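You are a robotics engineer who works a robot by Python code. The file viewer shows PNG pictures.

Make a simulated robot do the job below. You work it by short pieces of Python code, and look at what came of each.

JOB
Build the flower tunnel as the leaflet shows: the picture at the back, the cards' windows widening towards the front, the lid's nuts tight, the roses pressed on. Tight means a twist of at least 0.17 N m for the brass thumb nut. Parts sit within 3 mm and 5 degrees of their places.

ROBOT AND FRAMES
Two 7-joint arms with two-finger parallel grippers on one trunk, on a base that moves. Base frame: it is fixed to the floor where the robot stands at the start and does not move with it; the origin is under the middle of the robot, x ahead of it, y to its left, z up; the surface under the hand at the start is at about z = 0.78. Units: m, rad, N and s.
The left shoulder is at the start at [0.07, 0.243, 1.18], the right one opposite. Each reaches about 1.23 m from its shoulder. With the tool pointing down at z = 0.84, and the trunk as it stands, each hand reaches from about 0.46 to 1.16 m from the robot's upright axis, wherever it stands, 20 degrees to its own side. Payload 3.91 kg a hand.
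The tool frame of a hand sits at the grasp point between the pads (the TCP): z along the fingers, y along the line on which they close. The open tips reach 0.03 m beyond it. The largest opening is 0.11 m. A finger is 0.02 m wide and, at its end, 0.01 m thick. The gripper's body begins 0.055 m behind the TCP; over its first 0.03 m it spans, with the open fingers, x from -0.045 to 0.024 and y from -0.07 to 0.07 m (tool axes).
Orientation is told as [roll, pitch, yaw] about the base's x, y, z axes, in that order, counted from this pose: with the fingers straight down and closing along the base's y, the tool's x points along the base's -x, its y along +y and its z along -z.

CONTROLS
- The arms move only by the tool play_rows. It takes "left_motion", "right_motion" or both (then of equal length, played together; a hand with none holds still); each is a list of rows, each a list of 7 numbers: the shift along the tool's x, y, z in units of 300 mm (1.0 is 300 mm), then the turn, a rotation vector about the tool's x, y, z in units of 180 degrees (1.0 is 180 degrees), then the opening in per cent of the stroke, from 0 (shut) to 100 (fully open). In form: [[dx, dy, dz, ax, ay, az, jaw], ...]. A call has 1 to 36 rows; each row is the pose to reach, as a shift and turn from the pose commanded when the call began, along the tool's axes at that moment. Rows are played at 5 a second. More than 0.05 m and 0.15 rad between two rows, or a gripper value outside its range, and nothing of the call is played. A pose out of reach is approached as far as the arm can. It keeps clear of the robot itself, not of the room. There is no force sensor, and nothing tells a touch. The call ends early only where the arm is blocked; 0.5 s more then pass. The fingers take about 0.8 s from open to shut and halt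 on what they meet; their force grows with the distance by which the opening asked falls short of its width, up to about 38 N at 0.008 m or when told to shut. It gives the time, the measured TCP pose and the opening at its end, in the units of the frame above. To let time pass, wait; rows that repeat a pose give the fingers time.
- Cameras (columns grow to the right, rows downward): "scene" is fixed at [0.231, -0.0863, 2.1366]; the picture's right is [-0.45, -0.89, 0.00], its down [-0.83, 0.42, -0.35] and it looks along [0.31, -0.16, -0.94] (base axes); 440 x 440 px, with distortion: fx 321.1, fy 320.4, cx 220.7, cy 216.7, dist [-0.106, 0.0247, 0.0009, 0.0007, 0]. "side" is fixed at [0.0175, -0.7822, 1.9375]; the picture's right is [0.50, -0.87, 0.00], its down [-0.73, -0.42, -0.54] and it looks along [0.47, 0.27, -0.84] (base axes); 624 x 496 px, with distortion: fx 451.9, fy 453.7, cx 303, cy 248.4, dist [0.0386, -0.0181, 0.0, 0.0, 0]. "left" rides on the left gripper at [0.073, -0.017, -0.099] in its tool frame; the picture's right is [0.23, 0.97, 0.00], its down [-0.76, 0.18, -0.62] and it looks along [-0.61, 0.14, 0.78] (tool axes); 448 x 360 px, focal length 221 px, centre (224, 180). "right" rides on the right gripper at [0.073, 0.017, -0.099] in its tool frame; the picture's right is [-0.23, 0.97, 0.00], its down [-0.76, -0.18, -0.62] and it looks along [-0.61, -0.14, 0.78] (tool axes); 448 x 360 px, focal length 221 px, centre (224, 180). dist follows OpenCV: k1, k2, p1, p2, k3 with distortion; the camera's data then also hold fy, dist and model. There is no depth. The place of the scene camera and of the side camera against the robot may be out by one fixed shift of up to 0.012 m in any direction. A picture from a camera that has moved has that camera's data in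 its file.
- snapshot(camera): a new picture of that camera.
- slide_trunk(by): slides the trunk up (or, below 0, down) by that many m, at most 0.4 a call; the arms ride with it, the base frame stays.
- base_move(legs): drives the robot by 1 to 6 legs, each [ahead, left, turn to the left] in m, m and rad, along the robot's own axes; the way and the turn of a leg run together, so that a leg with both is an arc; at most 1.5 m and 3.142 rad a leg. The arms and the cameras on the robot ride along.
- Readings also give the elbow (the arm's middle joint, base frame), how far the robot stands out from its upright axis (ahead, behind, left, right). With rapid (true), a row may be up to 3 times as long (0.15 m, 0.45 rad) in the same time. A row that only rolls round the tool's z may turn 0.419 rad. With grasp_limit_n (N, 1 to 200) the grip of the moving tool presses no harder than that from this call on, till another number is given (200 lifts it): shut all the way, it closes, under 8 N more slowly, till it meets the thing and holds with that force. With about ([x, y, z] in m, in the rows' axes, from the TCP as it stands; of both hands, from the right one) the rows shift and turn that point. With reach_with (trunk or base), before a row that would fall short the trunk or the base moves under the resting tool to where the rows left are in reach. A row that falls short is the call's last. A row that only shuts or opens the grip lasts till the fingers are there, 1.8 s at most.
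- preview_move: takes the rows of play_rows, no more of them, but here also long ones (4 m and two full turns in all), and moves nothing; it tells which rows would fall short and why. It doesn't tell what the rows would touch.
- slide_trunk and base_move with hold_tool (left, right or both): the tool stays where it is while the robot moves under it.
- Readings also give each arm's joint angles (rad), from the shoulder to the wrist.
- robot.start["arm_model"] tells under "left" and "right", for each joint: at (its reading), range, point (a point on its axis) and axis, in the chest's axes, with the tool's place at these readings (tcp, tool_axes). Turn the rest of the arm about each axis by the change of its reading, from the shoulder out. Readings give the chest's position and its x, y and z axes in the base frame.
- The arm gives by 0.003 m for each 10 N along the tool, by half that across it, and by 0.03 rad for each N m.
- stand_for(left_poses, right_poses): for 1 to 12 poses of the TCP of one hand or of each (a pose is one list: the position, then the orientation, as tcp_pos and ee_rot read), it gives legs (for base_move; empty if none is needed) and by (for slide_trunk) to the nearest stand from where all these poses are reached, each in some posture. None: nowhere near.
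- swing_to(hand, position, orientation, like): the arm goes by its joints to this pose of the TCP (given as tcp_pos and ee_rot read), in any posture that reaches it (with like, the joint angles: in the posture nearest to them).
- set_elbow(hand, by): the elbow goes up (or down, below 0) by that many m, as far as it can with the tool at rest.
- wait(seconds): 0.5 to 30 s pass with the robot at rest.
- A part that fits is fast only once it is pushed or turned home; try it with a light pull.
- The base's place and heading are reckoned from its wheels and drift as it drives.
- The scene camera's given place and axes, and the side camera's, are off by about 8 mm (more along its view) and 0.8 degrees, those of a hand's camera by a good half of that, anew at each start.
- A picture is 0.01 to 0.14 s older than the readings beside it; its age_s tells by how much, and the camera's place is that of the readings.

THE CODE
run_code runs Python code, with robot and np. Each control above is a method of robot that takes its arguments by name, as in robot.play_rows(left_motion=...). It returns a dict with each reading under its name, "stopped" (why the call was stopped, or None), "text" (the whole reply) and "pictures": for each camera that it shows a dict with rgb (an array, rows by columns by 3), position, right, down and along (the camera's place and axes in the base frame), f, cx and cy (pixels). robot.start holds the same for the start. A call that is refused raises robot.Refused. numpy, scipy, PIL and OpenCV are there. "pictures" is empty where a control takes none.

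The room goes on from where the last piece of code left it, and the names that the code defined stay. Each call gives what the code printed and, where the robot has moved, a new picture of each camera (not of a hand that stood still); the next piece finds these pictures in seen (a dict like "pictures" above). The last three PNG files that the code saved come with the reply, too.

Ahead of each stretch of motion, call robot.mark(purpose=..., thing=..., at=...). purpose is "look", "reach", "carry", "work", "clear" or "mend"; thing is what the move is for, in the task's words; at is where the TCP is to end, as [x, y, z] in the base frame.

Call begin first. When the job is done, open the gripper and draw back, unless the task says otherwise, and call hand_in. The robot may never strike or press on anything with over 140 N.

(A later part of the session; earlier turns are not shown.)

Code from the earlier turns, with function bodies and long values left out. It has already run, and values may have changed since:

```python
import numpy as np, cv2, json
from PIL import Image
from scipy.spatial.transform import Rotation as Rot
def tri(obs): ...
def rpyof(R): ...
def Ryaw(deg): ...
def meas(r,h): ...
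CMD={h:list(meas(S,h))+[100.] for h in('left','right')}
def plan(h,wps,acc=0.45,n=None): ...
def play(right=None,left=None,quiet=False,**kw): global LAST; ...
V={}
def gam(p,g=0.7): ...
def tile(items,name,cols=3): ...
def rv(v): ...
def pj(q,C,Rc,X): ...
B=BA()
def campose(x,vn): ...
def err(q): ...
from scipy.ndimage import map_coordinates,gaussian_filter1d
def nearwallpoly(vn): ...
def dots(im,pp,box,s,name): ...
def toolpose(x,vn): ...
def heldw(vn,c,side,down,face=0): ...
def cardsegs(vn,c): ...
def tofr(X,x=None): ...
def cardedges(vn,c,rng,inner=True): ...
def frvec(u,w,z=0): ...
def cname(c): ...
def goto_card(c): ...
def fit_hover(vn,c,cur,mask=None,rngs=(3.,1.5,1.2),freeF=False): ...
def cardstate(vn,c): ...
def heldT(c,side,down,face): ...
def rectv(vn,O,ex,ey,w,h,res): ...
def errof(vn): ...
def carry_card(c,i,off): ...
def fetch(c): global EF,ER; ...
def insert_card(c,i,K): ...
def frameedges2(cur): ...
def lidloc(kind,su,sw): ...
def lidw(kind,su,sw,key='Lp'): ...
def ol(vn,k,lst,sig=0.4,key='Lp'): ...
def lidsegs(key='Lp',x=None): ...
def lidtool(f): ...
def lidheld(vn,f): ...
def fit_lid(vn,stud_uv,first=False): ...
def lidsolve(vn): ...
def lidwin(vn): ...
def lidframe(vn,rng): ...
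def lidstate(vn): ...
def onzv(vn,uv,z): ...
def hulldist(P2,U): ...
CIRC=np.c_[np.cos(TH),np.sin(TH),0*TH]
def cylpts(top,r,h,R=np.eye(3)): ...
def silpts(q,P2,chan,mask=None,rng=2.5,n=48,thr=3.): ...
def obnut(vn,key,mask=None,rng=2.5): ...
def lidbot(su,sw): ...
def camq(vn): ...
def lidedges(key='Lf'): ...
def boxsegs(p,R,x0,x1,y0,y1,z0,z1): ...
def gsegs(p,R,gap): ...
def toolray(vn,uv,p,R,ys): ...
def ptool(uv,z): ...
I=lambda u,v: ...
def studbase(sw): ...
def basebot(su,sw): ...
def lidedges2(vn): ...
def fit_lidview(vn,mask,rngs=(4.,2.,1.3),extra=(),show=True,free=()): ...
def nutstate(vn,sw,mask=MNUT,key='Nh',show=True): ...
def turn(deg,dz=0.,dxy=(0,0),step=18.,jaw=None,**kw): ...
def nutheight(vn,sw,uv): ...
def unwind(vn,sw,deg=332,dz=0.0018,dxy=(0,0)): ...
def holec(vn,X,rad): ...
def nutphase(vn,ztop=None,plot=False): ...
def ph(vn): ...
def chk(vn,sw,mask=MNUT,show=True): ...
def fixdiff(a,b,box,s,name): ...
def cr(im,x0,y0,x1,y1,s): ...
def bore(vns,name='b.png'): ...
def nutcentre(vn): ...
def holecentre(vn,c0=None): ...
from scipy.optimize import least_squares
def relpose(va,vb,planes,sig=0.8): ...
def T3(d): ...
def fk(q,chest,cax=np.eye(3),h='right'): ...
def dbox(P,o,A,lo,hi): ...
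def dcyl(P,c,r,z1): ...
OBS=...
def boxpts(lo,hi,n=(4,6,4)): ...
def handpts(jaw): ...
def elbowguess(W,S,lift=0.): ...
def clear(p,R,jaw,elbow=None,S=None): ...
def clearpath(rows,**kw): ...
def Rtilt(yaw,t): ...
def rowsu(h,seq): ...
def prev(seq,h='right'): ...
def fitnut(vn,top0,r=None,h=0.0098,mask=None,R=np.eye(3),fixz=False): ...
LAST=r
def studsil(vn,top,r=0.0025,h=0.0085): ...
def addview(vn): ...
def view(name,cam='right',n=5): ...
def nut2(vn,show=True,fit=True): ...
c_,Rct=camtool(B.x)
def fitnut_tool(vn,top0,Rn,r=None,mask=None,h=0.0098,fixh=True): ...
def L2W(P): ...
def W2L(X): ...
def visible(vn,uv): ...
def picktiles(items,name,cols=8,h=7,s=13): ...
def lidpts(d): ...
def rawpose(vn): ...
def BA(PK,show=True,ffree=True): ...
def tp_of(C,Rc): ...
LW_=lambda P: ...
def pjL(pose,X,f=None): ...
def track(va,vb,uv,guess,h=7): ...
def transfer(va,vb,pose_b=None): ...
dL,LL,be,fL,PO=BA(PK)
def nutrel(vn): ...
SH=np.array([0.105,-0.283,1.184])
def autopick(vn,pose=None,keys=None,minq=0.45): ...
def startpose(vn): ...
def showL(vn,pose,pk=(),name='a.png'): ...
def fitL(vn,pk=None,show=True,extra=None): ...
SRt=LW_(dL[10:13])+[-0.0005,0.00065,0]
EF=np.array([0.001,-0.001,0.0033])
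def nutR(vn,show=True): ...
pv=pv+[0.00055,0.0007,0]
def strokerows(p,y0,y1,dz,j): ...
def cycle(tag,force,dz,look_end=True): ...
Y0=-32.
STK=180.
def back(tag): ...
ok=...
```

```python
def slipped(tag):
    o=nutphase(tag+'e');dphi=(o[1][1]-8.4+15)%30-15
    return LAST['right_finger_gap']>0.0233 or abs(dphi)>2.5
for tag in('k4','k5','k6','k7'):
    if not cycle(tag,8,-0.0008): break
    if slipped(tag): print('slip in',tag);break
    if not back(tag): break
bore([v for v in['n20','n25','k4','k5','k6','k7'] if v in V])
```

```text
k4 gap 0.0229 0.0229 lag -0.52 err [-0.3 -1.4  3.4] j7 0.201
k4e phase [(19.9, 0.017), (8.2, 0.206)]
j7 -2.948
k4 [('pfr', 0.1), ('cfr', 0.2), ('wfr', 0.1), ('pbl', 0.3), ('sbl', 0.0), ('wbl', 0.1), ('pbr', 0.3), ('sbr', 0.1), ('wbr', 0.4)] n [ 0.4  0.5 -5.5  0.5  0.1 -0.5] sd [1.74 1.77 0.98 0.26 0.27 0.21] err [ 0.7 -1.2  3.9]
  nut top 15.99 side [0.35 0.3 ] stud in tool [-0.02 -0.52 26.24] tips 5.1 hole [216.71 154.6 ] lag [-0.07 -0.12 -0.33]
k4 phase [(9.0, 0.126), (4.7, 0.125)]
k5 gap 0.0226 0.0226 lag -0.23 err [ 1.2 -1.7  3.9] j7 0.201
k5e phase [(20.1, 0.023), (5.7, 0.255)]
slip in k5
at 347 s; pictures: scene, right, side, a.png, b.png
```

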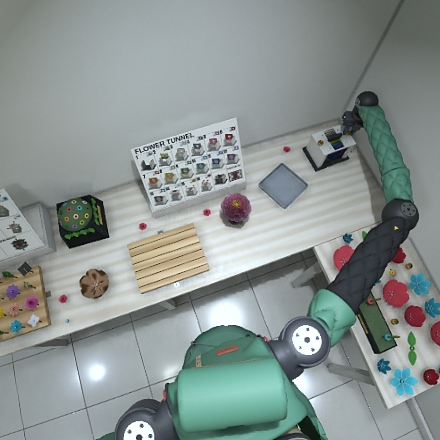

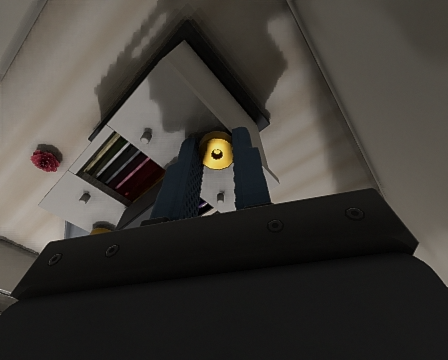

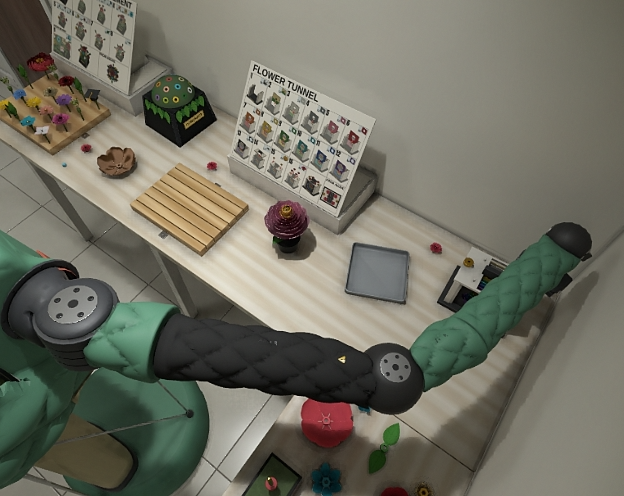

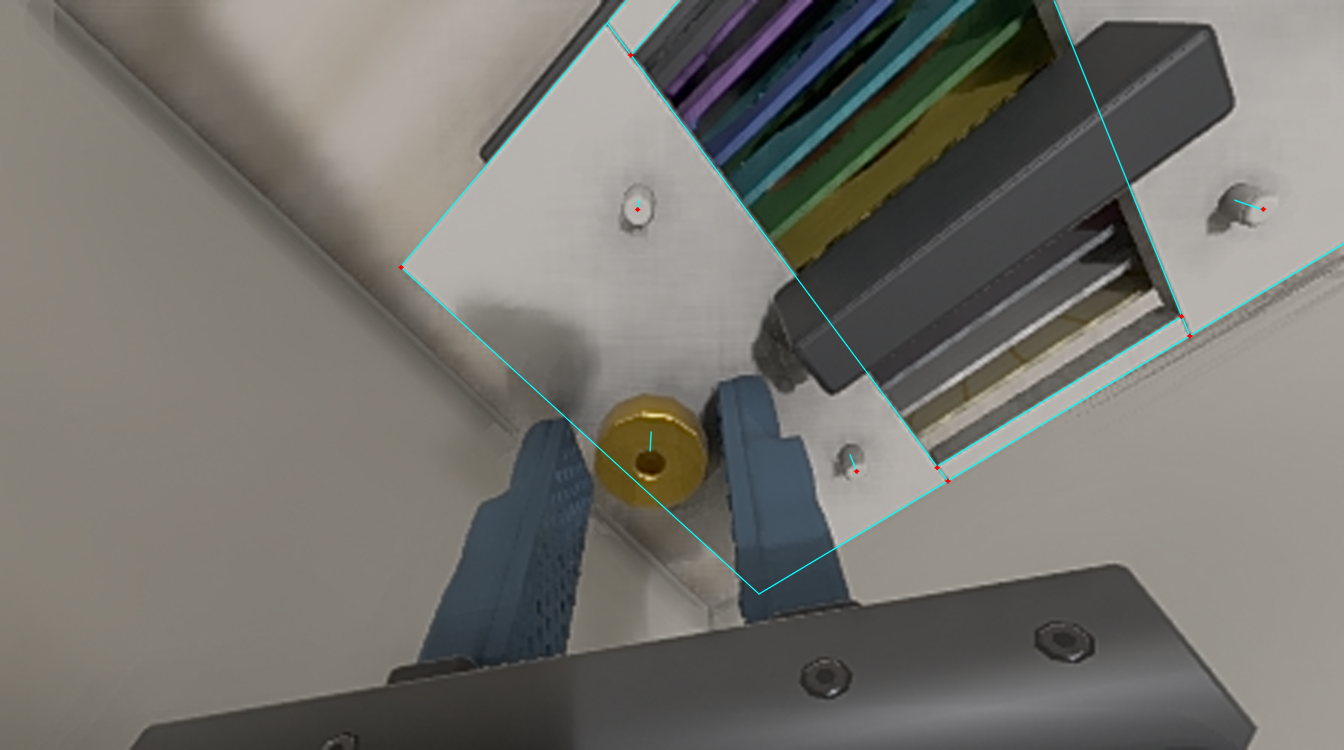

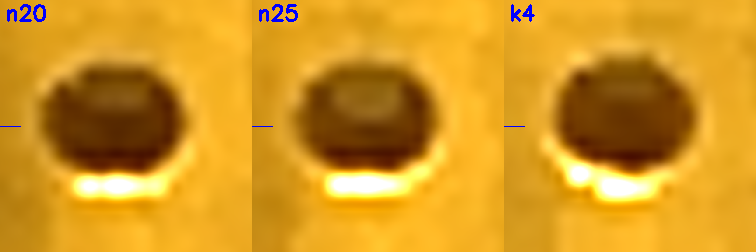

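```python
def slipped(tag):
    o=nutphase(tag+'e');dphi=(o[1][1]-7+15)%30-15
    return LAST['right_finger_gap']>0.0233 or abs(dphi)>4.5
ok=back('k5')
for tag in('k6','k7','k8'):
    if not ok or not cycle(tag,8,-0.0008): break
    if slipped(tag): print('slip in',tag);break
    ok=back(tag)
bore([v for v in['n20','n25','k5','k6','k7','k8'] if v in V])
```

```text
j7 -2.951
k5 [('pfr', 0.4), ('cfr', 0.3), ('wfr', 0.3), ('pbl', 0.2), ('sbl', 0.1), ('wbl', 0.1), ('pbr', 0.8), ('sbr', 0.1), ('wbr', 0.5)] n [-0.7  2.7 -3.5 -0.9 -0.2 -0.5] sd [1.82 2.45 1.01 0.36 0.29 0.27] err [ 0.9 -1.9  4.3]
  nut top 15.69 side [0.35 0.3 ] stud in tool [ 0.57 -0.04 26.64] tips 5.5 hole [217.23 153.11] lag [-0.06 -0.06 -0.19]
k5 phase [(8.1, 0.11), (5.0, 0.093)]
k6 gap 0.0227 0.0227 lag -0.58 err [ 0.5 -1.8  3.9] j7 0.202
k6e phase [(19.1, 0.02), (6.0, 0.278)]
j7 -2.948
k6 [('pfr', 0.2), ('cfr', 0.4), ('sfr', 4.3), ('wfr', 0.5), ('pbl', 0.2), ('sbl', 0.3), ('wbl', 0.2), ('pbr', 0.4), ('sbr', 0.1), ('wbr', 0.3)] n [ 0.4 -0.6 -1.3  0.5 -0.5  0.5] sd [1.75 1.8  1.06 0.27 0.28 0.21] err [ 0.7 -0.4  3.9]
  nut top 15.28 side [0.34 0.29] stud in tool [-0.46 -1.39 26.28] tips 5.1 hole [215.64 154.78] lag [ 0.2  -0.11 -0.13]
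k6 phase [(9.5, 0.111), (4.8, 0.106)]
k7 gap 0.0227 0.0227 lag -0.35 err [ 2.9 -1.8  4.3] j7 0.201
k7e phase [(22.3, 0.018), (5.5, 0.278)]
j7 -2.948
k7 [('pfr', 0.1), ('cfr', 0.2), ('wfr', 0.0), ('pbl', 0.4), ('sbl', 0.1), ('wbl', 0.2), ('pbr', 0.4), ('sbr', 0.1), ('wbr', 0.4)] n [ 0.8  0.7 -1.6 -0.3  0.7 -0.1] sd [1.81 1.79 0.96 0.27 0.28 0.21] err [ 0.7 -1.1  4. ]
  nut top 14.63 side [0.26 0.22] stud in tool [ 0.01 -0.7  26.34] tips 5.2 hole [216.35 153.42] lag [-0.01 -0.34 -0.29]
k7 phase [(8.1, 0.103), (4.8, 0.12)]
k8 gap 0.0229 0.0247 lag -0.46 err [ 1.8 -1.2  4.8] j7 0.202
k8e phase [(27.1, 0.017), (7.1, 0.415)]
slip in k8
at 367 s; pictures: scene, side, a.png, b.png
```

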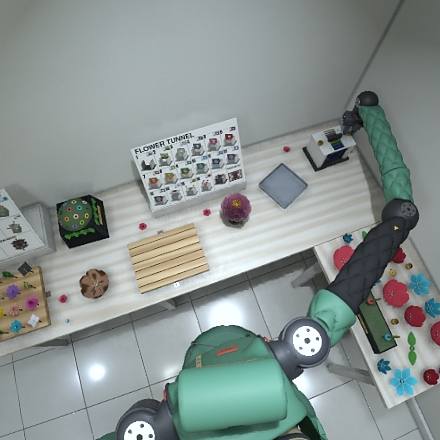

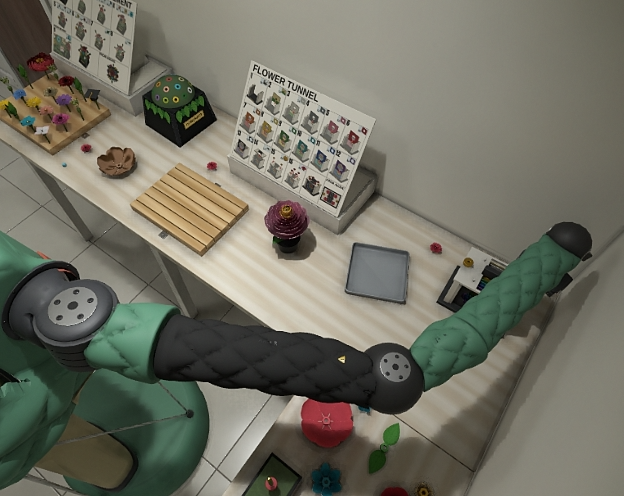

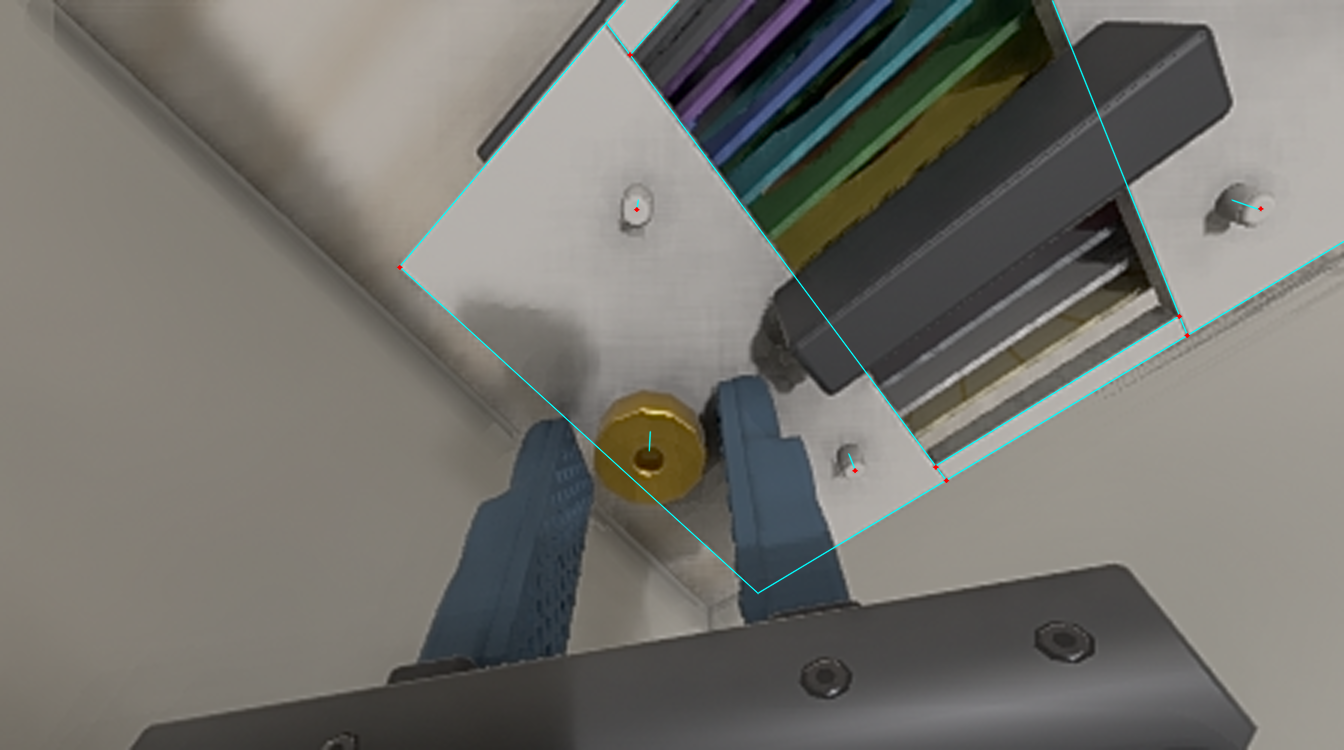

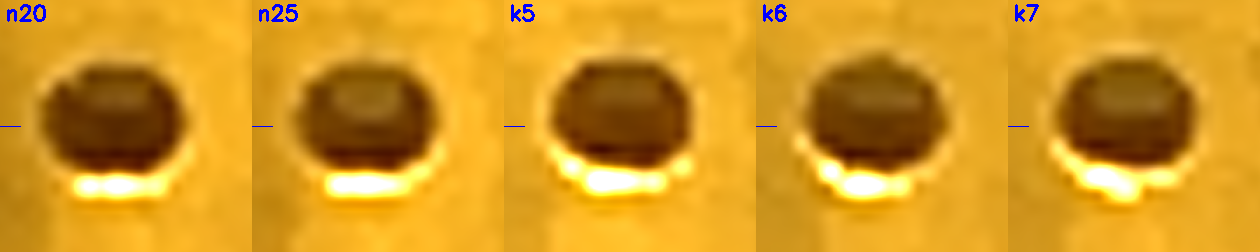

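```python
p0,R0_,_=CMD['right']
play(right=[(p0,R0_,30.)],quiet=True)
R1=Ryaw(-187);p1=p0+[0,0,0.0008]
play(right=[(p0+[0,0,0.0004],Ryaw(-199.5),30.),(p1,R1,30.),(p1,R1,0.)],grasp_limit_n=200)
view('k9',n=10)
turn(16,dz=-0.002,step=5.4)
view('k10',n=10);ph('k9');ph('k10')
tile([(V[v],217,150,24,9) for v in ['k8e','k9','k10']],'b.png')
fitL('k9',show=False);fitL('k10')
```

```text
right rows 3 t 369.5 pos [ 0.753  -1.0117  0.9466] err mm [ 1.6 -1.5  4.7] roterr deg [-0.25 -0.14  0.09] gap 0.0224 q [1.435, 1.292, -1.454, 0.929, -1.595, 1.525, -0.243] elbow [0.2915, -0.7966, 1.16] chest [0.0459, -0.0464, 1.18]
right rows 4 t 370.7 pos [ 0.7519 -1.0132  0.9454] err mm [ 0.5 -3.   5.5] roterr deg [-0.26 -0.33  0.79] gap 0.0225 q [1.438, 1.292, -1.468, 0.927, -1.587, 1.517, 0.021] elbow [0.2932, -0.7966, 1.1623] chest [0.0457, -0.0457, 1.1811]
k9 phase [(23.2, 0.218), (19.9, 0.167)]
k10 phase [(3.5, 0.435), (11.0, 0.528)]
k9 [('pfl', 0.7), ('wfl', 0.6), ('wbl', 0.3), ('sbr', 5.0), ('wbr', 0.9), ('nut', 0.6)] n [ 0.2 -0.3  0.3  0.3 -0.3 -0.1] sd [1.85 1.84 1.78 0.39 0.42 0.49] err [ 2.6 -0.8  3.5]
k10 [('wbl', 0.4), ('sbr', 1.1), ('wbr', 0.8), ('nut', 0.3)] n [ 0.5  0.3 -1.3  0.9 -2.3  0.1] sd [1.86 1.93 2.11 0.41 0.48 0.57] err [ 2.1 -2.6  6.3]
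at 371 s; pictures: scene, right, side, b.png, a.png
```

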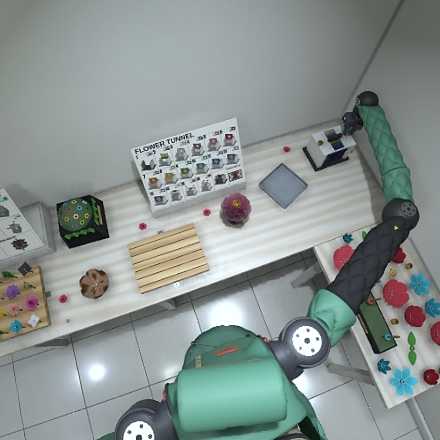

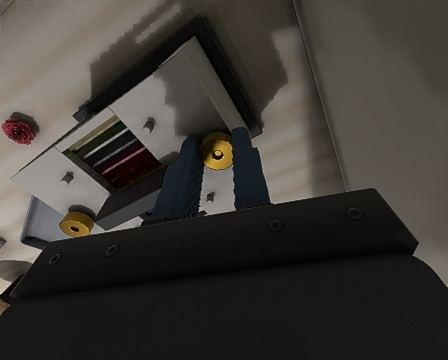

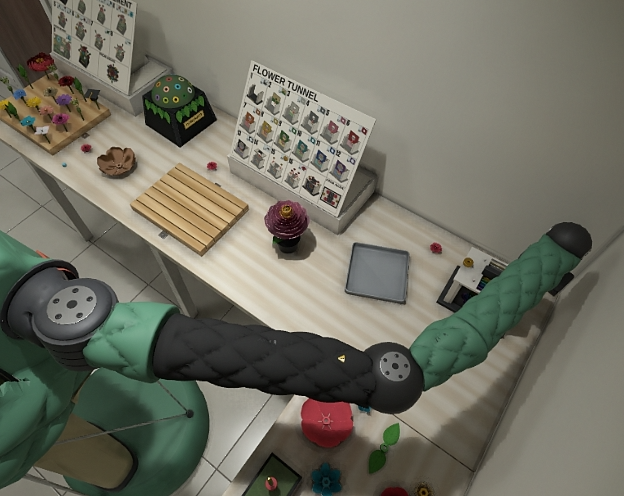

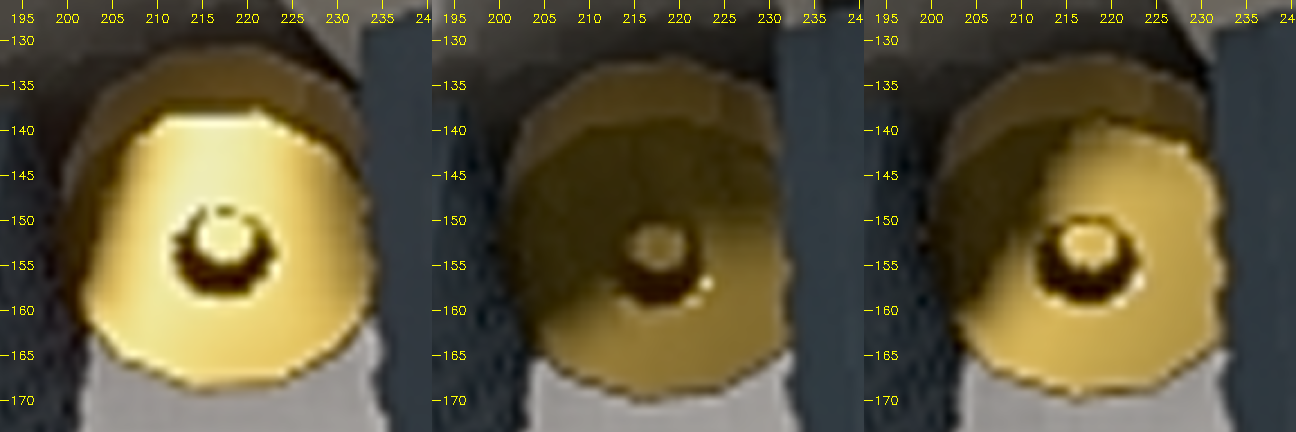

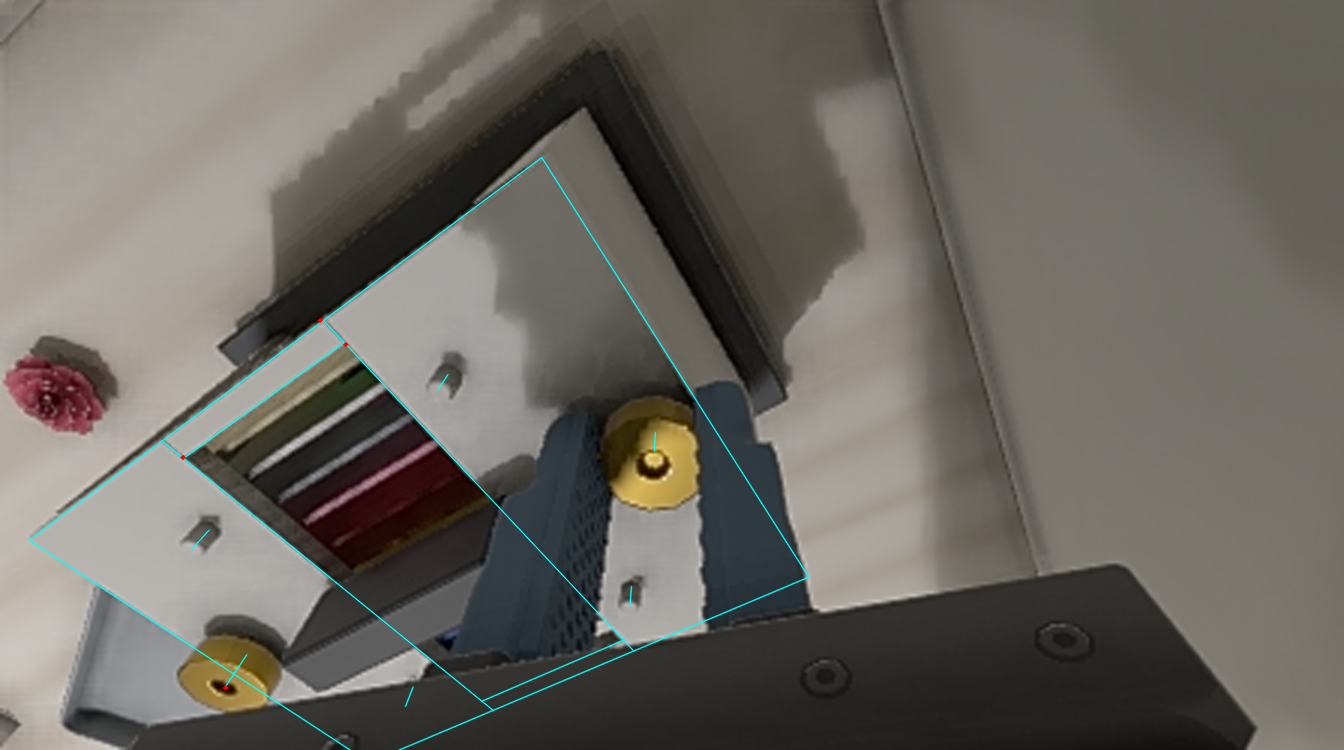

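```python
def poseof(vn):
    if vn in PO: return PO[vn]
    if V[vn]['cam']=='right' and V[vn].get('moved'): return startpose(vn)
    if V[vn]['cam']=='right': addview(vn)
    return campose(B.x,vn)
def pjv(vn,X): return pj(V[vn],*poseof(vn),X)
def cq(vn):
    C,Rc=poseof(vn);q=dict(V[vn]);q['position']=C;q['right'],q['down'],q['along']=Rc;return q
def redmask(vn,c,h):
    im=V[vn]['f32'];s=4;x0,y0=int(c[0])-h,int(c[1])-h;M=np.array([[s,0,-x0*s],[0,s,-y0*s]],float)
    z=cv2.warpAffine(im.astype(np.float32),M,(2*h*s,2*h*s),flags=cv2.INTER_CUBIC);return z,x0,y0,s
def rosetiles(items,prof,name,S=440,cols=3):
    ims=[]
    for vn,base in items:
        P=[pjv(vn,np.array(base)+CIRC*r+[0,0,z]) for r,z in prof];A=np.vstack(P);c=(A.min(0)+A.max(0))/2;h=(A.max(0)-A.min(0)).max()*0.65;s=S/(2*h)
        M=np.array([[s,0,-(c[0]-h)*s],[0,s,-(c[1]-h)*s]]);im=cv2.warpAffine(gam(V[vn]),M,(S,S),flags=cv2.INTER_CUBIC)
        for p_,col in zip(P,[(0,255,0),(0,255,0),(0,255,255),(255,255,0),(255,255,255),(0,0,255)]): cv2.polylines(im,[(np.c_[p_,np.ones(len(p_))]@M.T).astype(np.int32)],True,col,1)
        cv2.putText(im,vn,(5,20),0,0.7,(0,0,255),2);ims.append(im)
    while len(ims)%cols: ims.append(np.zeros_like(ims[0]))
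    Image.fromarray(np.vstack([np.hstack(ims[i:i+cols]) for i in range(0,len(ims),cols)])).save(name)
X,res=tri([(cq(v),np.array(uv,float)) for v,uv in{'m1':(76.2,60.5),'m2':(8.5,114.3),'r3':(300+75/5,440/5),'r4':(300+(812-740)/5,438/5)}.items()]);print('leaf top',X,res)
X2,res=tri([(cq(v),np.array(uv,float)) for v,uv in{'n25':(1034/3,231/3),'n27':(897/3,464/3),'k10':(47/3,402/3),'n28':(404/3,445/3)}.items()]);print('frame top',X2,res)
RB={'leaf':np.r_[X[:2],0.779],'frame':np.r_[X2[:2],0.779],'mid':np.r_[0.7381,-0.2764,0.779]}
prof=[(0.0065,0),(0.0065,0.008),(0.017,0.012),(0.012,0.017),(0.003,0.019)]
rosetiles([('m1',RB['leaf']),('m2',RB['leaf']),('m1',RB['mid']),('n25',RB['frame']),('n27',RB['frame']),('k10',RB['frame'])],prof,'a.png')
```

```text
leaf top [0.8068 0.0073 0.7973] [array([-1., -1.]), array([-2.5, -4.3]), array([2.1, 1.2]), array([-0.4,  1.2])]
frame top [ 0.8626 -0.7719  0.794 ] [array([-0.3, -1.2]), array([-0.2,  0.7]), array([0.5, 0.5]), array([-0.7, -0.4])]
at 371 s; pictures: a.png
```

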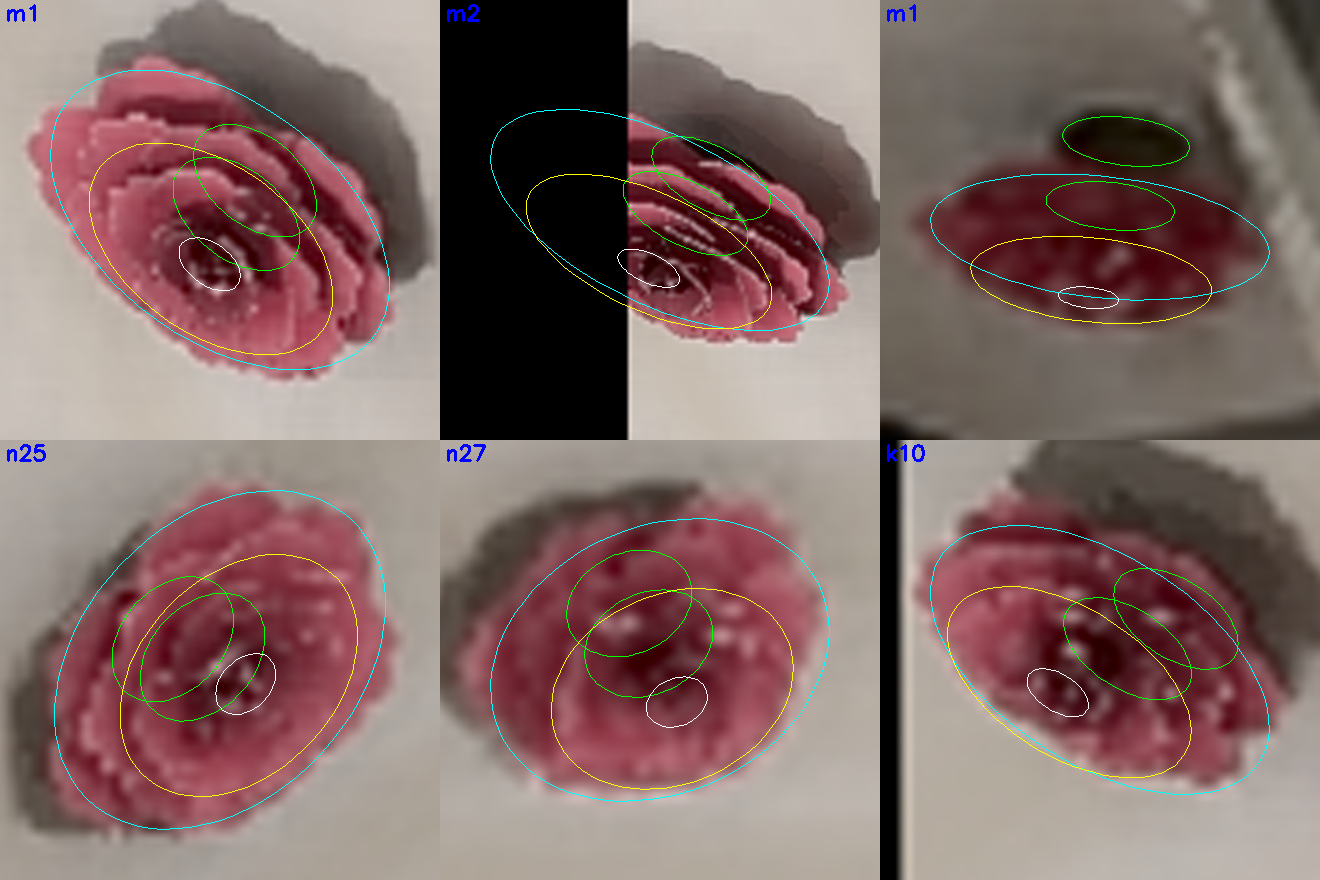

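```python
Rl=rv([0,0,LL[2]]);oL=np.array([LL[0],LL[1],LL[3]])
OBS['frame']=lambda P:dbox(P,oL,Rl.T,[-0.06,-0.0865,-0.13],[0.06,0.0865,0])
OBS['framebase']=lambda P:dbox(P,oL,Rl.T,[-0.072,-0.098,-0.14],[0.072,0.098,-0.12])
OBS['handle']=lambda P:dbox(P,oL,Rl.T,[-0.006,-0.033,0],[0.006,0.033,0.028])
OBS['nutL']=lambda P:dcyl(P,LW_(dL[7:10])[:2],0.012,LL[3]+0.013)
OBS['nutR']=lambda P:dcyl(P,SRt[:2],0.012,LL[3]+0.013)
_clearpath=clearpath
def clearpath(rows,lim=0.06,**kw):
    kw.setdefault('S',SH);return {k:v for k,v in _clearpath(rows,**kw).items() if v[0]<lim*1e3}
p0,R0_,_=CMD['right'];E0=np.array([0.0,0.0,0.003])
gR=np.r_[RB['frame'][:2],0.779+0.0055+0.03];hov=gR+[0,0,0.05]-E0
CMD['right'][2]=30.
wps=[dict(p=p0+[0,0.002,0.05],yaw=-203,v=0.16,r=0.025),
     dict(p=[0.762,-0.93,1.005],yaw=-232,r=0.04,j=46.),
     dict(p=[0.83,-0.79,1.0],yaw=-305,r=0.06),
     dict(p=hov+[0,0,0.05],yaw=-336,r=0.03),
     dict(p=hov,yaw=-340,v=0.14)]
rows_=plan('right',wps,acc=0.55);CMD['right'][2]=0.
print(len(rows_),clearpath(rows_),clearpath([(gR,Ryaw(-340),46)]));print(clearpath(rows_[3:]));prev(rows_+[(gR-E0,Ryaw(-340),46.)])
```

```text
22 {'backwall': (34, 'housing', 19), 'rightwall': (30, 'housing', 0), 'frame': (11, 'finger', 0), 'handle': (8, 'finger', 0), 'nutL': (48, 'camera', 21), 'nutR': (5, 'finger', 0)} {'backwall': (35, 'housing', 0), 'frame': (39, 'housing', 0), 'framebase': (47, 'finger', 0), 'nutL': (43, 'camera', 0)}
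{'backwall': (34, 'housing', 16), 'rightwall': (53, 'camera', 0), 'frame': (40, 'housing', 18), 'handle': (28, 'finger', 0), 'nutL': (48, 'camera', 18), 'nutR': (43, 'finger', 0)}
every row is in reach
at 371 s; pictures: scene, side
```

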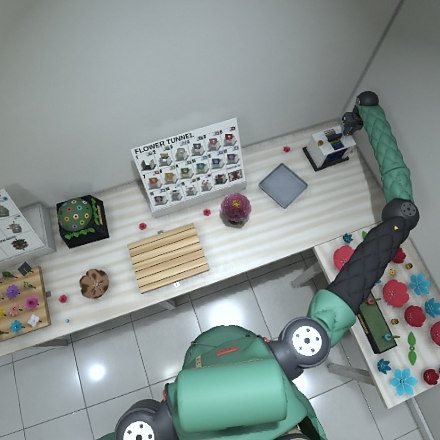

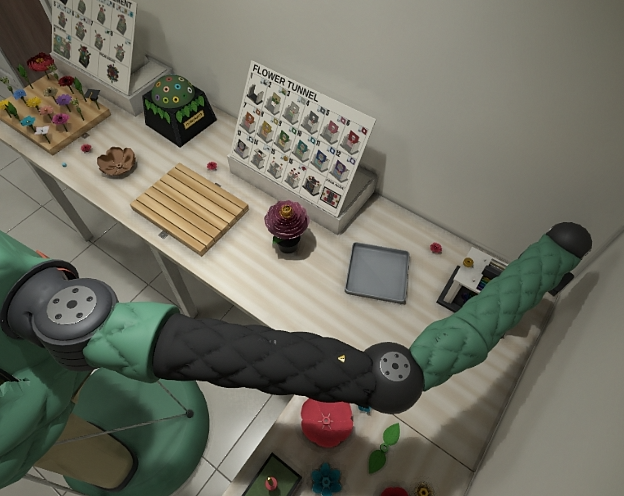

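```python
robot.mark(purpose='clear',thing='brass thumb nut',at=list(p0+[0,0,0.05]))
play(right=[(p0,R0_,30.)])
view('k11',n=8)
robot.mark(purpose='reach',thing='rose',at=list(gR))
play(right=rows_)
view('a1',n=12);PO.pop('a1',None)
rosetiles([('a1',RB['frame'])],prof,'a.png',S=600,cols=1)
print(toolpose.__name__,tp_of(*poseof('a1'))[0]-CMD['right'][0])
```

```text
right rows 1 t 371.2 pos [ 0.751  -1.0113  0.9432] err mm [-0.4 -1.1  3.3] roterr deg [-0.32 -0.17 -0.3 ] gap 0.0331 q [1.435, 1.293, -1.468, 0.93, -1.585, 1.515, 0.04] elbow [0.2922, -0.7966, 1.1619] chest [0.0459, -0.0462, 1.181]
right rows 22 t 376.7 pos [ 0.8631 -0.776   0.8648] err mm [ 0.5 -4.1  3.3] roterr deg [ 0.09 -0.09 -0.12] gap 0.0504 q [1.361, 1.143, -1.496, 1.197, -1.607, 1.426, 2.847] elbow [0.3647, -0.763, 1.1283] chest [0.0473, -0.0449, 1.1819]
toolpose [ 0.0018 -0.0031  0.0046]
at 377 s; pictures: scene, right, side, a.png
```

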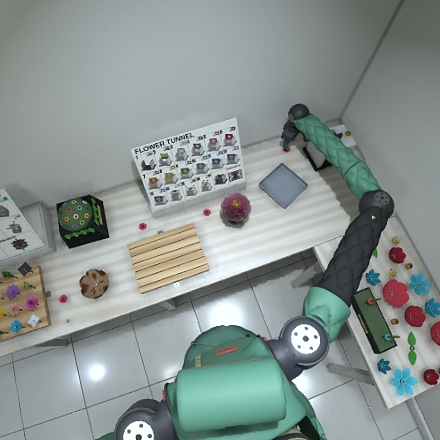

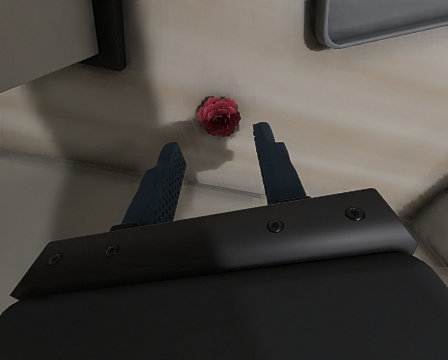

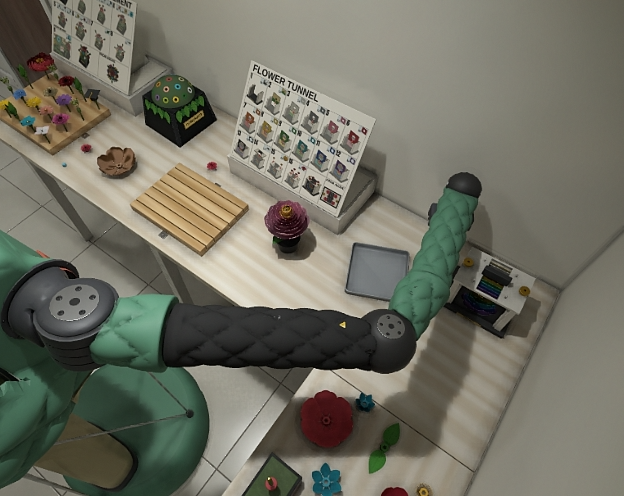

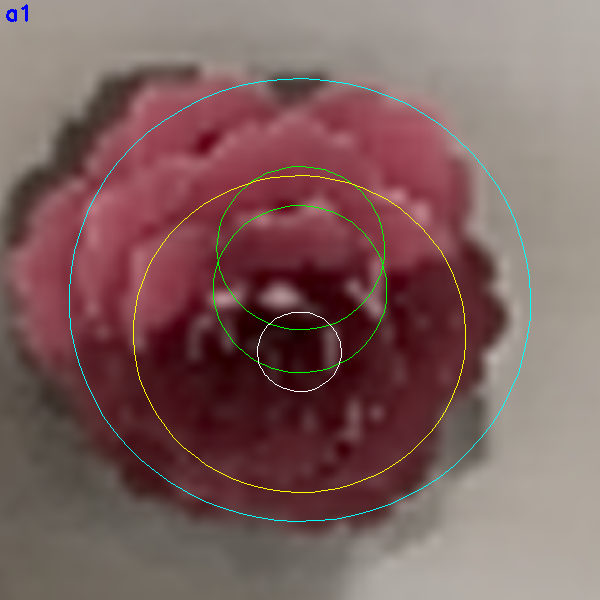

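```python
from scipy.ndimage import binary_fill_holes,label,binary_opening
def rosecontour(vn,c,h,mask=None,n=72):
    """sub-pixel outline of the red blob near pixel c"""
    im=V[vn]['f32'].astype(np.float32);s=4;x0,y0=c[0]-h,c[1]-h;M=np.array([[s,0,-x0*s],[0,s,-y0*s]],float);N=int(2*h*s)
    z=cv2.warpAffine(im,M,(N,N),flags=cv2.INTER_LINEAR);red=(z[...,0]-z[...,1])/(z[...,0]+z[...,1]+12)
    m=binary_fill_holes(binary_opening(red>0.15,iterations=2));l,k=label(m)
    if k==0: return np.zeros((0,2))
    m=l==(1+np.argmax([(l==i+1).sum() for i in range(k)]))
    cs=max(cv2.findContours(m.astype(np.uint8),cv2.RETR_EXTERNAL,cv2.CHAIN_APPROX_NONE)[0],key=len)[:,0].astype(float)
    cen=cs.mean(0);a=np.arctan2(*(cs-cen).T[::-1]);b=((a+np.pi)/(2*np.pi)*n).astype(int)%n
    U=np.array([cs[b==i].mean(0) for i in range(n) if (b==i).any()])/s+[x0,y0]
    ok=(U[:,0]>1)&(U[:,0]<446)&(U[:,1]>1)
    if mask is not None: ok&=~mask[np.round(U[:,1]).astype(int),np.round(U[:,0]).astype(int).clip(0,447)]
    return U[ok]
def rosepts(base,sh,Rr=np.eye(3)): return np.vstack([np.array(base)+(CIRC*sh[2*i]+[0,0,sh[2*i+1]])@Rr.T for i in range(len(sh)//2)])
for vn in['k11','k1e','k4e','k7e']: fitL(vn,show=False)
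RV=[]
for vn in['n27','n28','n33','n36','k9','k10','k11','k1e','k4e','k7e','a1']:
    c=pjv(vn,RB['frame']+[0,0,0.012])[0]
    if not(15<c[0]<435 and 15<c[1]<230): continue
    U=rosecontour(vn,c,32);cen=U.mean(0);print(vn,c.round(1),len(U),(cen-c).round(1),'angle %.0f'%np.degrees(np.arccos((poseof(vn)[0][2]-0.79)/np.linalg.norm(poseof(vn)[0]-RB['frame']-[0,0,0.012]))));RV.append((vn,U))
```

```text
k11 [('wbl', 0.1), ('sbr', 0.5), ('wbr', 0.7), ('nut', 0.1)] n [ 0.3 -0.3  0.   1.4 -1.8  0.2] sd [1.83 1.93 1.76 0.38 0.44 0.56] err [ 1.1 -2.5  3.5]
k1e [('wbl', 0.3), ('sbr', 0.4), ('wbr', 0.2)] n [-0.   0.  -1.7 -0.   0.4 -0.2] sd [1.86 1.95 2.43 0.4  0.59 0.73] err [ 1.1 -2.5  5.1]
k4e [('wbl', 0.2), ('sbr', 0.5), ('wbr', 0.3)] n [ 0.4 -0.  -1.1 -0.   0.2  0.2] sd [1.87 1.95 2.28 0.39 0.59 0.71] err [ 0.7 -1.8  3.9]
k7e [('wbl', 0.2), ('sbr', 0.4), ('wbr', 0.2)] n [ 0.1  0.1 -1.  -0.3  0.  -0.1] sd [1.85 1.96 2.25 0.38 0.57 0.7 ] err [ 1.  -2.   3.6]
n27 [298.3 154.2] 72 [-1.3 -1.7] angle 36
n28 [134.6 146.8] 72 [-0.4 -0.1] angle 36
code140:21: RuntimeWarning: Mean of empty slice.
  U=rosecontour(vn,c,32);cen=U.mean(0);print(vn,c.round(1),len(U),(cen-c).round(1),'angle %.0f'%np.degrees(np.arccos((poseof(vn)[0][2]-0.79)/np.linalg.norm(poseof(vn)[0]-RB['frame']-[0,0,0.012]))));RV.append((vn,U))
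numpy/_core/_methods.py:136: RuntimeWarning: invalid value encountered in divide
  ret = um.true_divide(
n33 [180.7 177.3] 0 [nan nan] angle 39
n36 [224.  183.8] 72 [-1.9 -1.9] angle 39
k10 [ 17.9 133.4] 72 [ 0.5 -2.7] angle 48
k11 [ 18.4 136.9] 72 [ 0.6 -2.7] angle 49
k1e [ 44.1 162.7] 72 [ 0.7 -2.1] angle 50
k4e [ 43.8 162.3] 72 [ 1.  -1.8] angle 50
k7e [ 45.4 162.9] 72 [ 0.8 -2.2] angle 50
a1 [222.3 117.2] 72 [-3.6 -1.6] angle 22
at 377 s; pictures: none, as the robot has not moved
```

```python
ZT=0.7778
RV=[(v,U) for v,U in RV if len(U)>40 and v not in('n36',)]
sets=[('frame',v,U) for v,U in RV if v!='a1']+[('a1','a1',dict(RV)['a1'])]
for k,v,h in(('leaf','m1',40),('leaf','r3',28),('leaf','r4',28),('leaf','r2',22),('mid','m1',16)):
    sets.append((k+v,v,rosecontour(v,pjv(v,RB[k]+[0,0,0.012])[0],h)))
keys=sorted({s[0] for s in sets});x0=np.r_[18,11,14,17,np.concatenate([RB['leaf' if k.startswith('leaf') else 'mid' if k.startswith('mid') else 'frame'][:2]*1e3 for k in keys])]
def f(x):
    return np.concatenate([hulldist(pjv(v,rosepts(np.r_[x[4+2*keys.index(k):6+2*keys.index(k)]*1e-3,ZT],x[:4]*1e-3)),U) for k,v,U in sets])
s=least_squares(f,x0,diff_step=None,jac='3-point');print(s.x[:4].round(2),dict(zip(keys,s.x[4:].reshape(-1,2).round(1))),np.std(s.fun))
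RS=s.x[:4]*1e-3;i=0
for k,v,U in sets:
    e=s.fun[i:i+len(U)];i+=len(U);n=U-U.mean(0);n/=np.linalg.norm(n,axis=1)[:,None];print(k,v,'mean %.2f'%e.mean(),'sd %.2f'%e.std(),(2*(n*e[:,None]).mean(0)).round(2))
bs={k:np.r_[s.x[4+2*keys.index(k):6+2*keys.index(k)]*1e-3,ZT] for k in keys}
prof=[(0.007,0),(0.007,0.008),tuple(RS[:2]),tuple(RS[2:]),(0.002,0.018)]
rosetiles([('a1',bs['a1']),('m1',bs['leafm1']),('m1',bs['midm1']),('r3',bs['leafr3']),('n27',bs['frame']),('k10',bs['frame'])],prof,'a.png')
p,R=tp_of(*poseof('a1'));print('rose base in tool',R.T@(bs['a1']-p)*1e3)
```

```text
[17.68  7.43 16.26 11.88] {'a1': array([ 864.7, -775. ]), 'frame': array([ 864. , -770.9]), 'leafm1': array([804.6,   5.1]), 'leafr2': array([807.5,   6.2]), 'leafr3': array([807.3,   6.4]), 'leafr4': array([807.9,   6.2]), 'midm1': array([ 734. , -284.4])} 1.067966295857756
frame n27 mean 0.21 sd 1.03 [-1.19 -0.37]
frame n28 mean -1.52 sd 2.01 [-0.57  1.97]
frame k10 mean 0.06 sd 0.69 [ 0.03 -0.29]
frame k11 mean 0.15 sd 0.78 [ 0.07 -0.43]
frame k1e mean -0.05 sd 0.60 [ 0.26 -0.01]
frame k4e mean 0.00 sd 0.71 [0.5  0.25]
frame k7e mean -0.03 sd 0.64 [ 0.36 -0.09]
a1 a1 mean 0.54 sd 0.90 [-0.    0.08]
leafm1 m1 mean 0.20 sd 1.34 [0.13 0.04]
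leafr3 r3 mean -0.08 sd 0.80 [-0.04 -0.02]
leafr4 r4 mean -0.02 sd 0.82 [-0.04 -0.01]
leafr2 r2 mean -0.02 sd 0.52 [-0.03  0.  ]
midm1 m1 mean 0.36 sd 0.56 [ 0.1  -0.02]
rose base in tool [-0.1441 -0.1757 88.2978]
at 377 s; pictures: a.png
```

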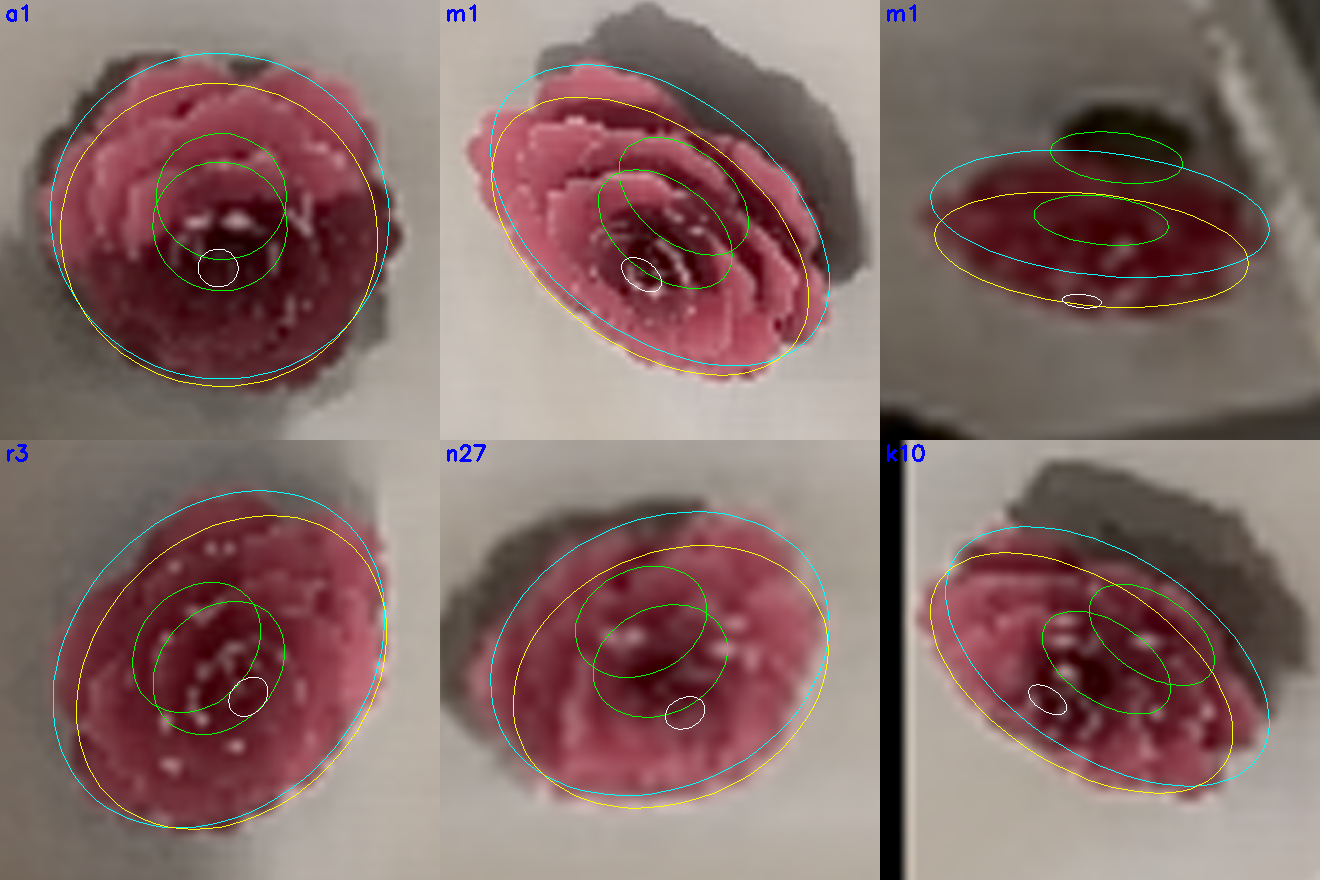

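```python
RS=np.array([0.0177,0.010,0.0163,0.0145])
def rosetool(vn,zb=None,mask=None,h=36,c=None,Rr=None):
    """rose's base point in the tool frame: at a given depth zb, and at the depth its size suggests"""
    q=V[vn];R=tp_of(*poseof(vn))[1];Rr=R.T if Rr is None else Rr
    zb=zb if zb is not None else tp_of(*poseof(vn))[0][2]-ZT
    c=pj(q,c_,Rct,[0,0,zb-0.012])[0] if c is None else c;U=rosecontour(vn,c,h,mask)
    f=lambda b:hulldist(pj(q,c_,Rct,rosepts(b*1e-3,RS,Rr)),U)
    s1=least_squares(lambda x:f(np.r_[x,zb*1e3]),[0,0.],jac='3-point');s2=least_squares(f,np.r_[s1.x,zb*1e3],jac='3-point')
    print(vn,'n',len(U),'base in tool',np.r_[s1.x,zb*1e3].round(2),'mean %.2f sd %.2f'%(s1.fun.mean(),s1.fun.std()),'| by size',s2.x.round(2))
    b=np.r_[s1.x*1e-3,zb];s=8;u,v=c;M=np.array([[s,0,-(u-h)*s],[0,s,-(v-h)*s]],float);im=cv2.warpAffine(gam(q),M,(2*h*s,2*h*s),flags=cv2.INTER_CUBIC)
    for (r,z),col in zip([(0.0073,0),RS[:2],RS[2:],(0.002,0.0185)],[(0,255,0),(0,255,255),(255,255,0),(255,255,255)]):
        P=pj(q,c_,Rct,b+(CIRC*r+[0,0,z])@Rr.T);cv2.polylines(im,[(np.c_[P,np.ones(len(P))]@M.T).astype(np.int32)],True,col,1)
    for p_ in np.c_[U,np.ones(len(U))]@M.T: cv2.circle(im,tuple(map(int,p_)),2,(0,0,255),-1)
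    Image.fromarray(im).save('b.png');return b,s2.x*1e-3
b,_=rosetool('a1')
p0,R0_,j=CMD['right']
play(right=plan('right',[dict(p=p0+R0_@(b-[0,0,0.036]),v=0.10)]))
view('a2',n=12);b2,_=rosetool('a2')
```

```text
a1 n 72 base in tool [ 0.86  0.12 88.3 ] mean 0.21 sd 0.90 | by size [ 1.57  0.34 86.41]
right rows 4 t 377.9 pos [ 0.8647 -0.7753  0.8116] err mm [ 3.  -3.2  2.4] roterr deg [ 0.09 -0.09 -0.12] gap 0.0504 q [1.299, 1.121, -1.499, 1.161, -1.607, 1.356, 2.834] elbow [0.3677, -0.7582, 1.115] chest [0.0474, -0.045, 1.182]
a2 n 72 base in tool [ 1.69  0.73 34.07] mean 0.33 sd 1.33 | by size [ 2.6   1.02 32.31]
at 378 s; pictures: scene, right, side, b.png
```

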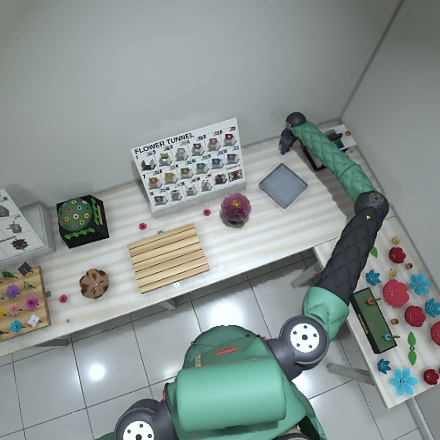

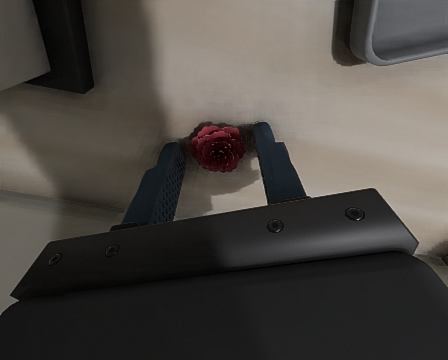

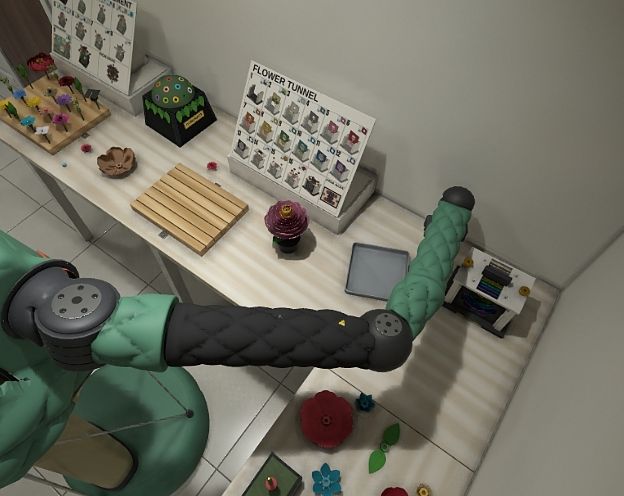

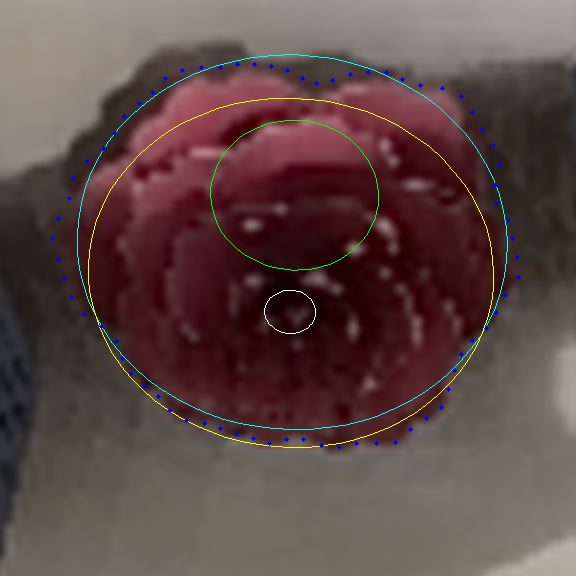

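```python
def rosecontour(vn,c,h,mask=None,n=72):
    """sub-pixel outline of the red blob near pixel c: steepest fall of R-G along rays"""
    im=V[vn]['f32'].astype(np.float32);s=4;x0,y0=c[0]-h,c[1]-h;M=np.array([[s,0,-x0*s],[0,s,-y0*s]],float);N=int(2*h*s)
    z=cv2.warpAffine(im,M,(N,N),flags=cv2.INTER_LINEAR);red=(z[...,0]-z[...,1])/(z[...,0]+z[...,1]+12)
    m=binary_fill_holes(binary_opening(red>0.17,iterations=2));l,k=label(m)
    if k==0: return np.zeros((0,2))
    m=l==(1+np.argmax([(l==i+1).sum() for i in range(k)]))
    cs=max(cv2.findContours(m.astype(np.uint8),cv2.RETR_EXTERNAL,cv2.CHAIN_APPROX_NONE)[0],key=len)[:,0].astype(float)
    cen=cs.mean(0);a=np.arctan2(*(cs-cen).T[::-1]);b=((a+np.pi)/(2*np.pi)*n).astype(int)%n
    U=np.array([cs[b==i].mean(0) for i in range(n) if (b==i).any()])/s+[x0,y0];cen=U.mean(0);g=im[...,0]-im[...,1];t=np.arange(-5,4.01,0.1);out=[]
    for u in U:
        d=(u-cen)/np.linalg.norm(u-cen);P=u+t[:,None]*d;pr=map_coordinates(g,[P[:,1],P[:,0]],order=1,mode='nearest')
        hi=pr[(t>-3.5)&(t<-2)].mean();lo=pr[t>2.5].mean();k=np.nonzero((pr>0.5*(hi+lo))&(t<2.5))[0]
        out.append(P[k[-1]] if len(k) else u)
    U=np.array(out);ok=(U[:,0]>1)&(U[:,0]<446)&(U[:,1]>1)
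    if mask is not None: ok&=~mask[np.round(U[:,1]).astype(int),np.round(U[:,0]).astype(int).clip(0,447)]
    return U[ok]
rosetool('a1');b2,_=rosetool('a2')
p0,R0_,j=CMD['right'];p1=p0+R0_@(np.r_[b2[:2],0.0345]-[0,0,0.036])
play(right=[(p1,R0_,46.),(p1,R0_,46.),(p1,R0_,0.)],grasp_limit_n=20)
view('a3',n=12)
tile([(V[v],218,148,36,8) for v in['a2','a3']],'a.png',cols=2)
```

```text
a1 n 72 base in tool [ 0.44  0.39 88.3 ] mean -0.33 sd 0.94 | by size [-0.7   0.04 91.31]
a2 n 72 base in tool [ 1.09  0.69 34.07] mean -0.47 sd 1.26 | by size [-0.15  0.31 36.46]
right rows 3 t 379.7 pos [ 0.8625 -0.774   0.8145] err mm [ 2.  -2.2  3.8] roterr deg [-0.16 -0.06 -0.06] gap 0.0328 q [1.299, 1.126, -1.499, 1.169, -1.613, 1.358, 2.84] elbow [0.3663, -0.7606, 1.1123] chest [0.0472, -0.0449, 1.182]
at 380 s; pictures: scene, right, side, b.png, a.png
```

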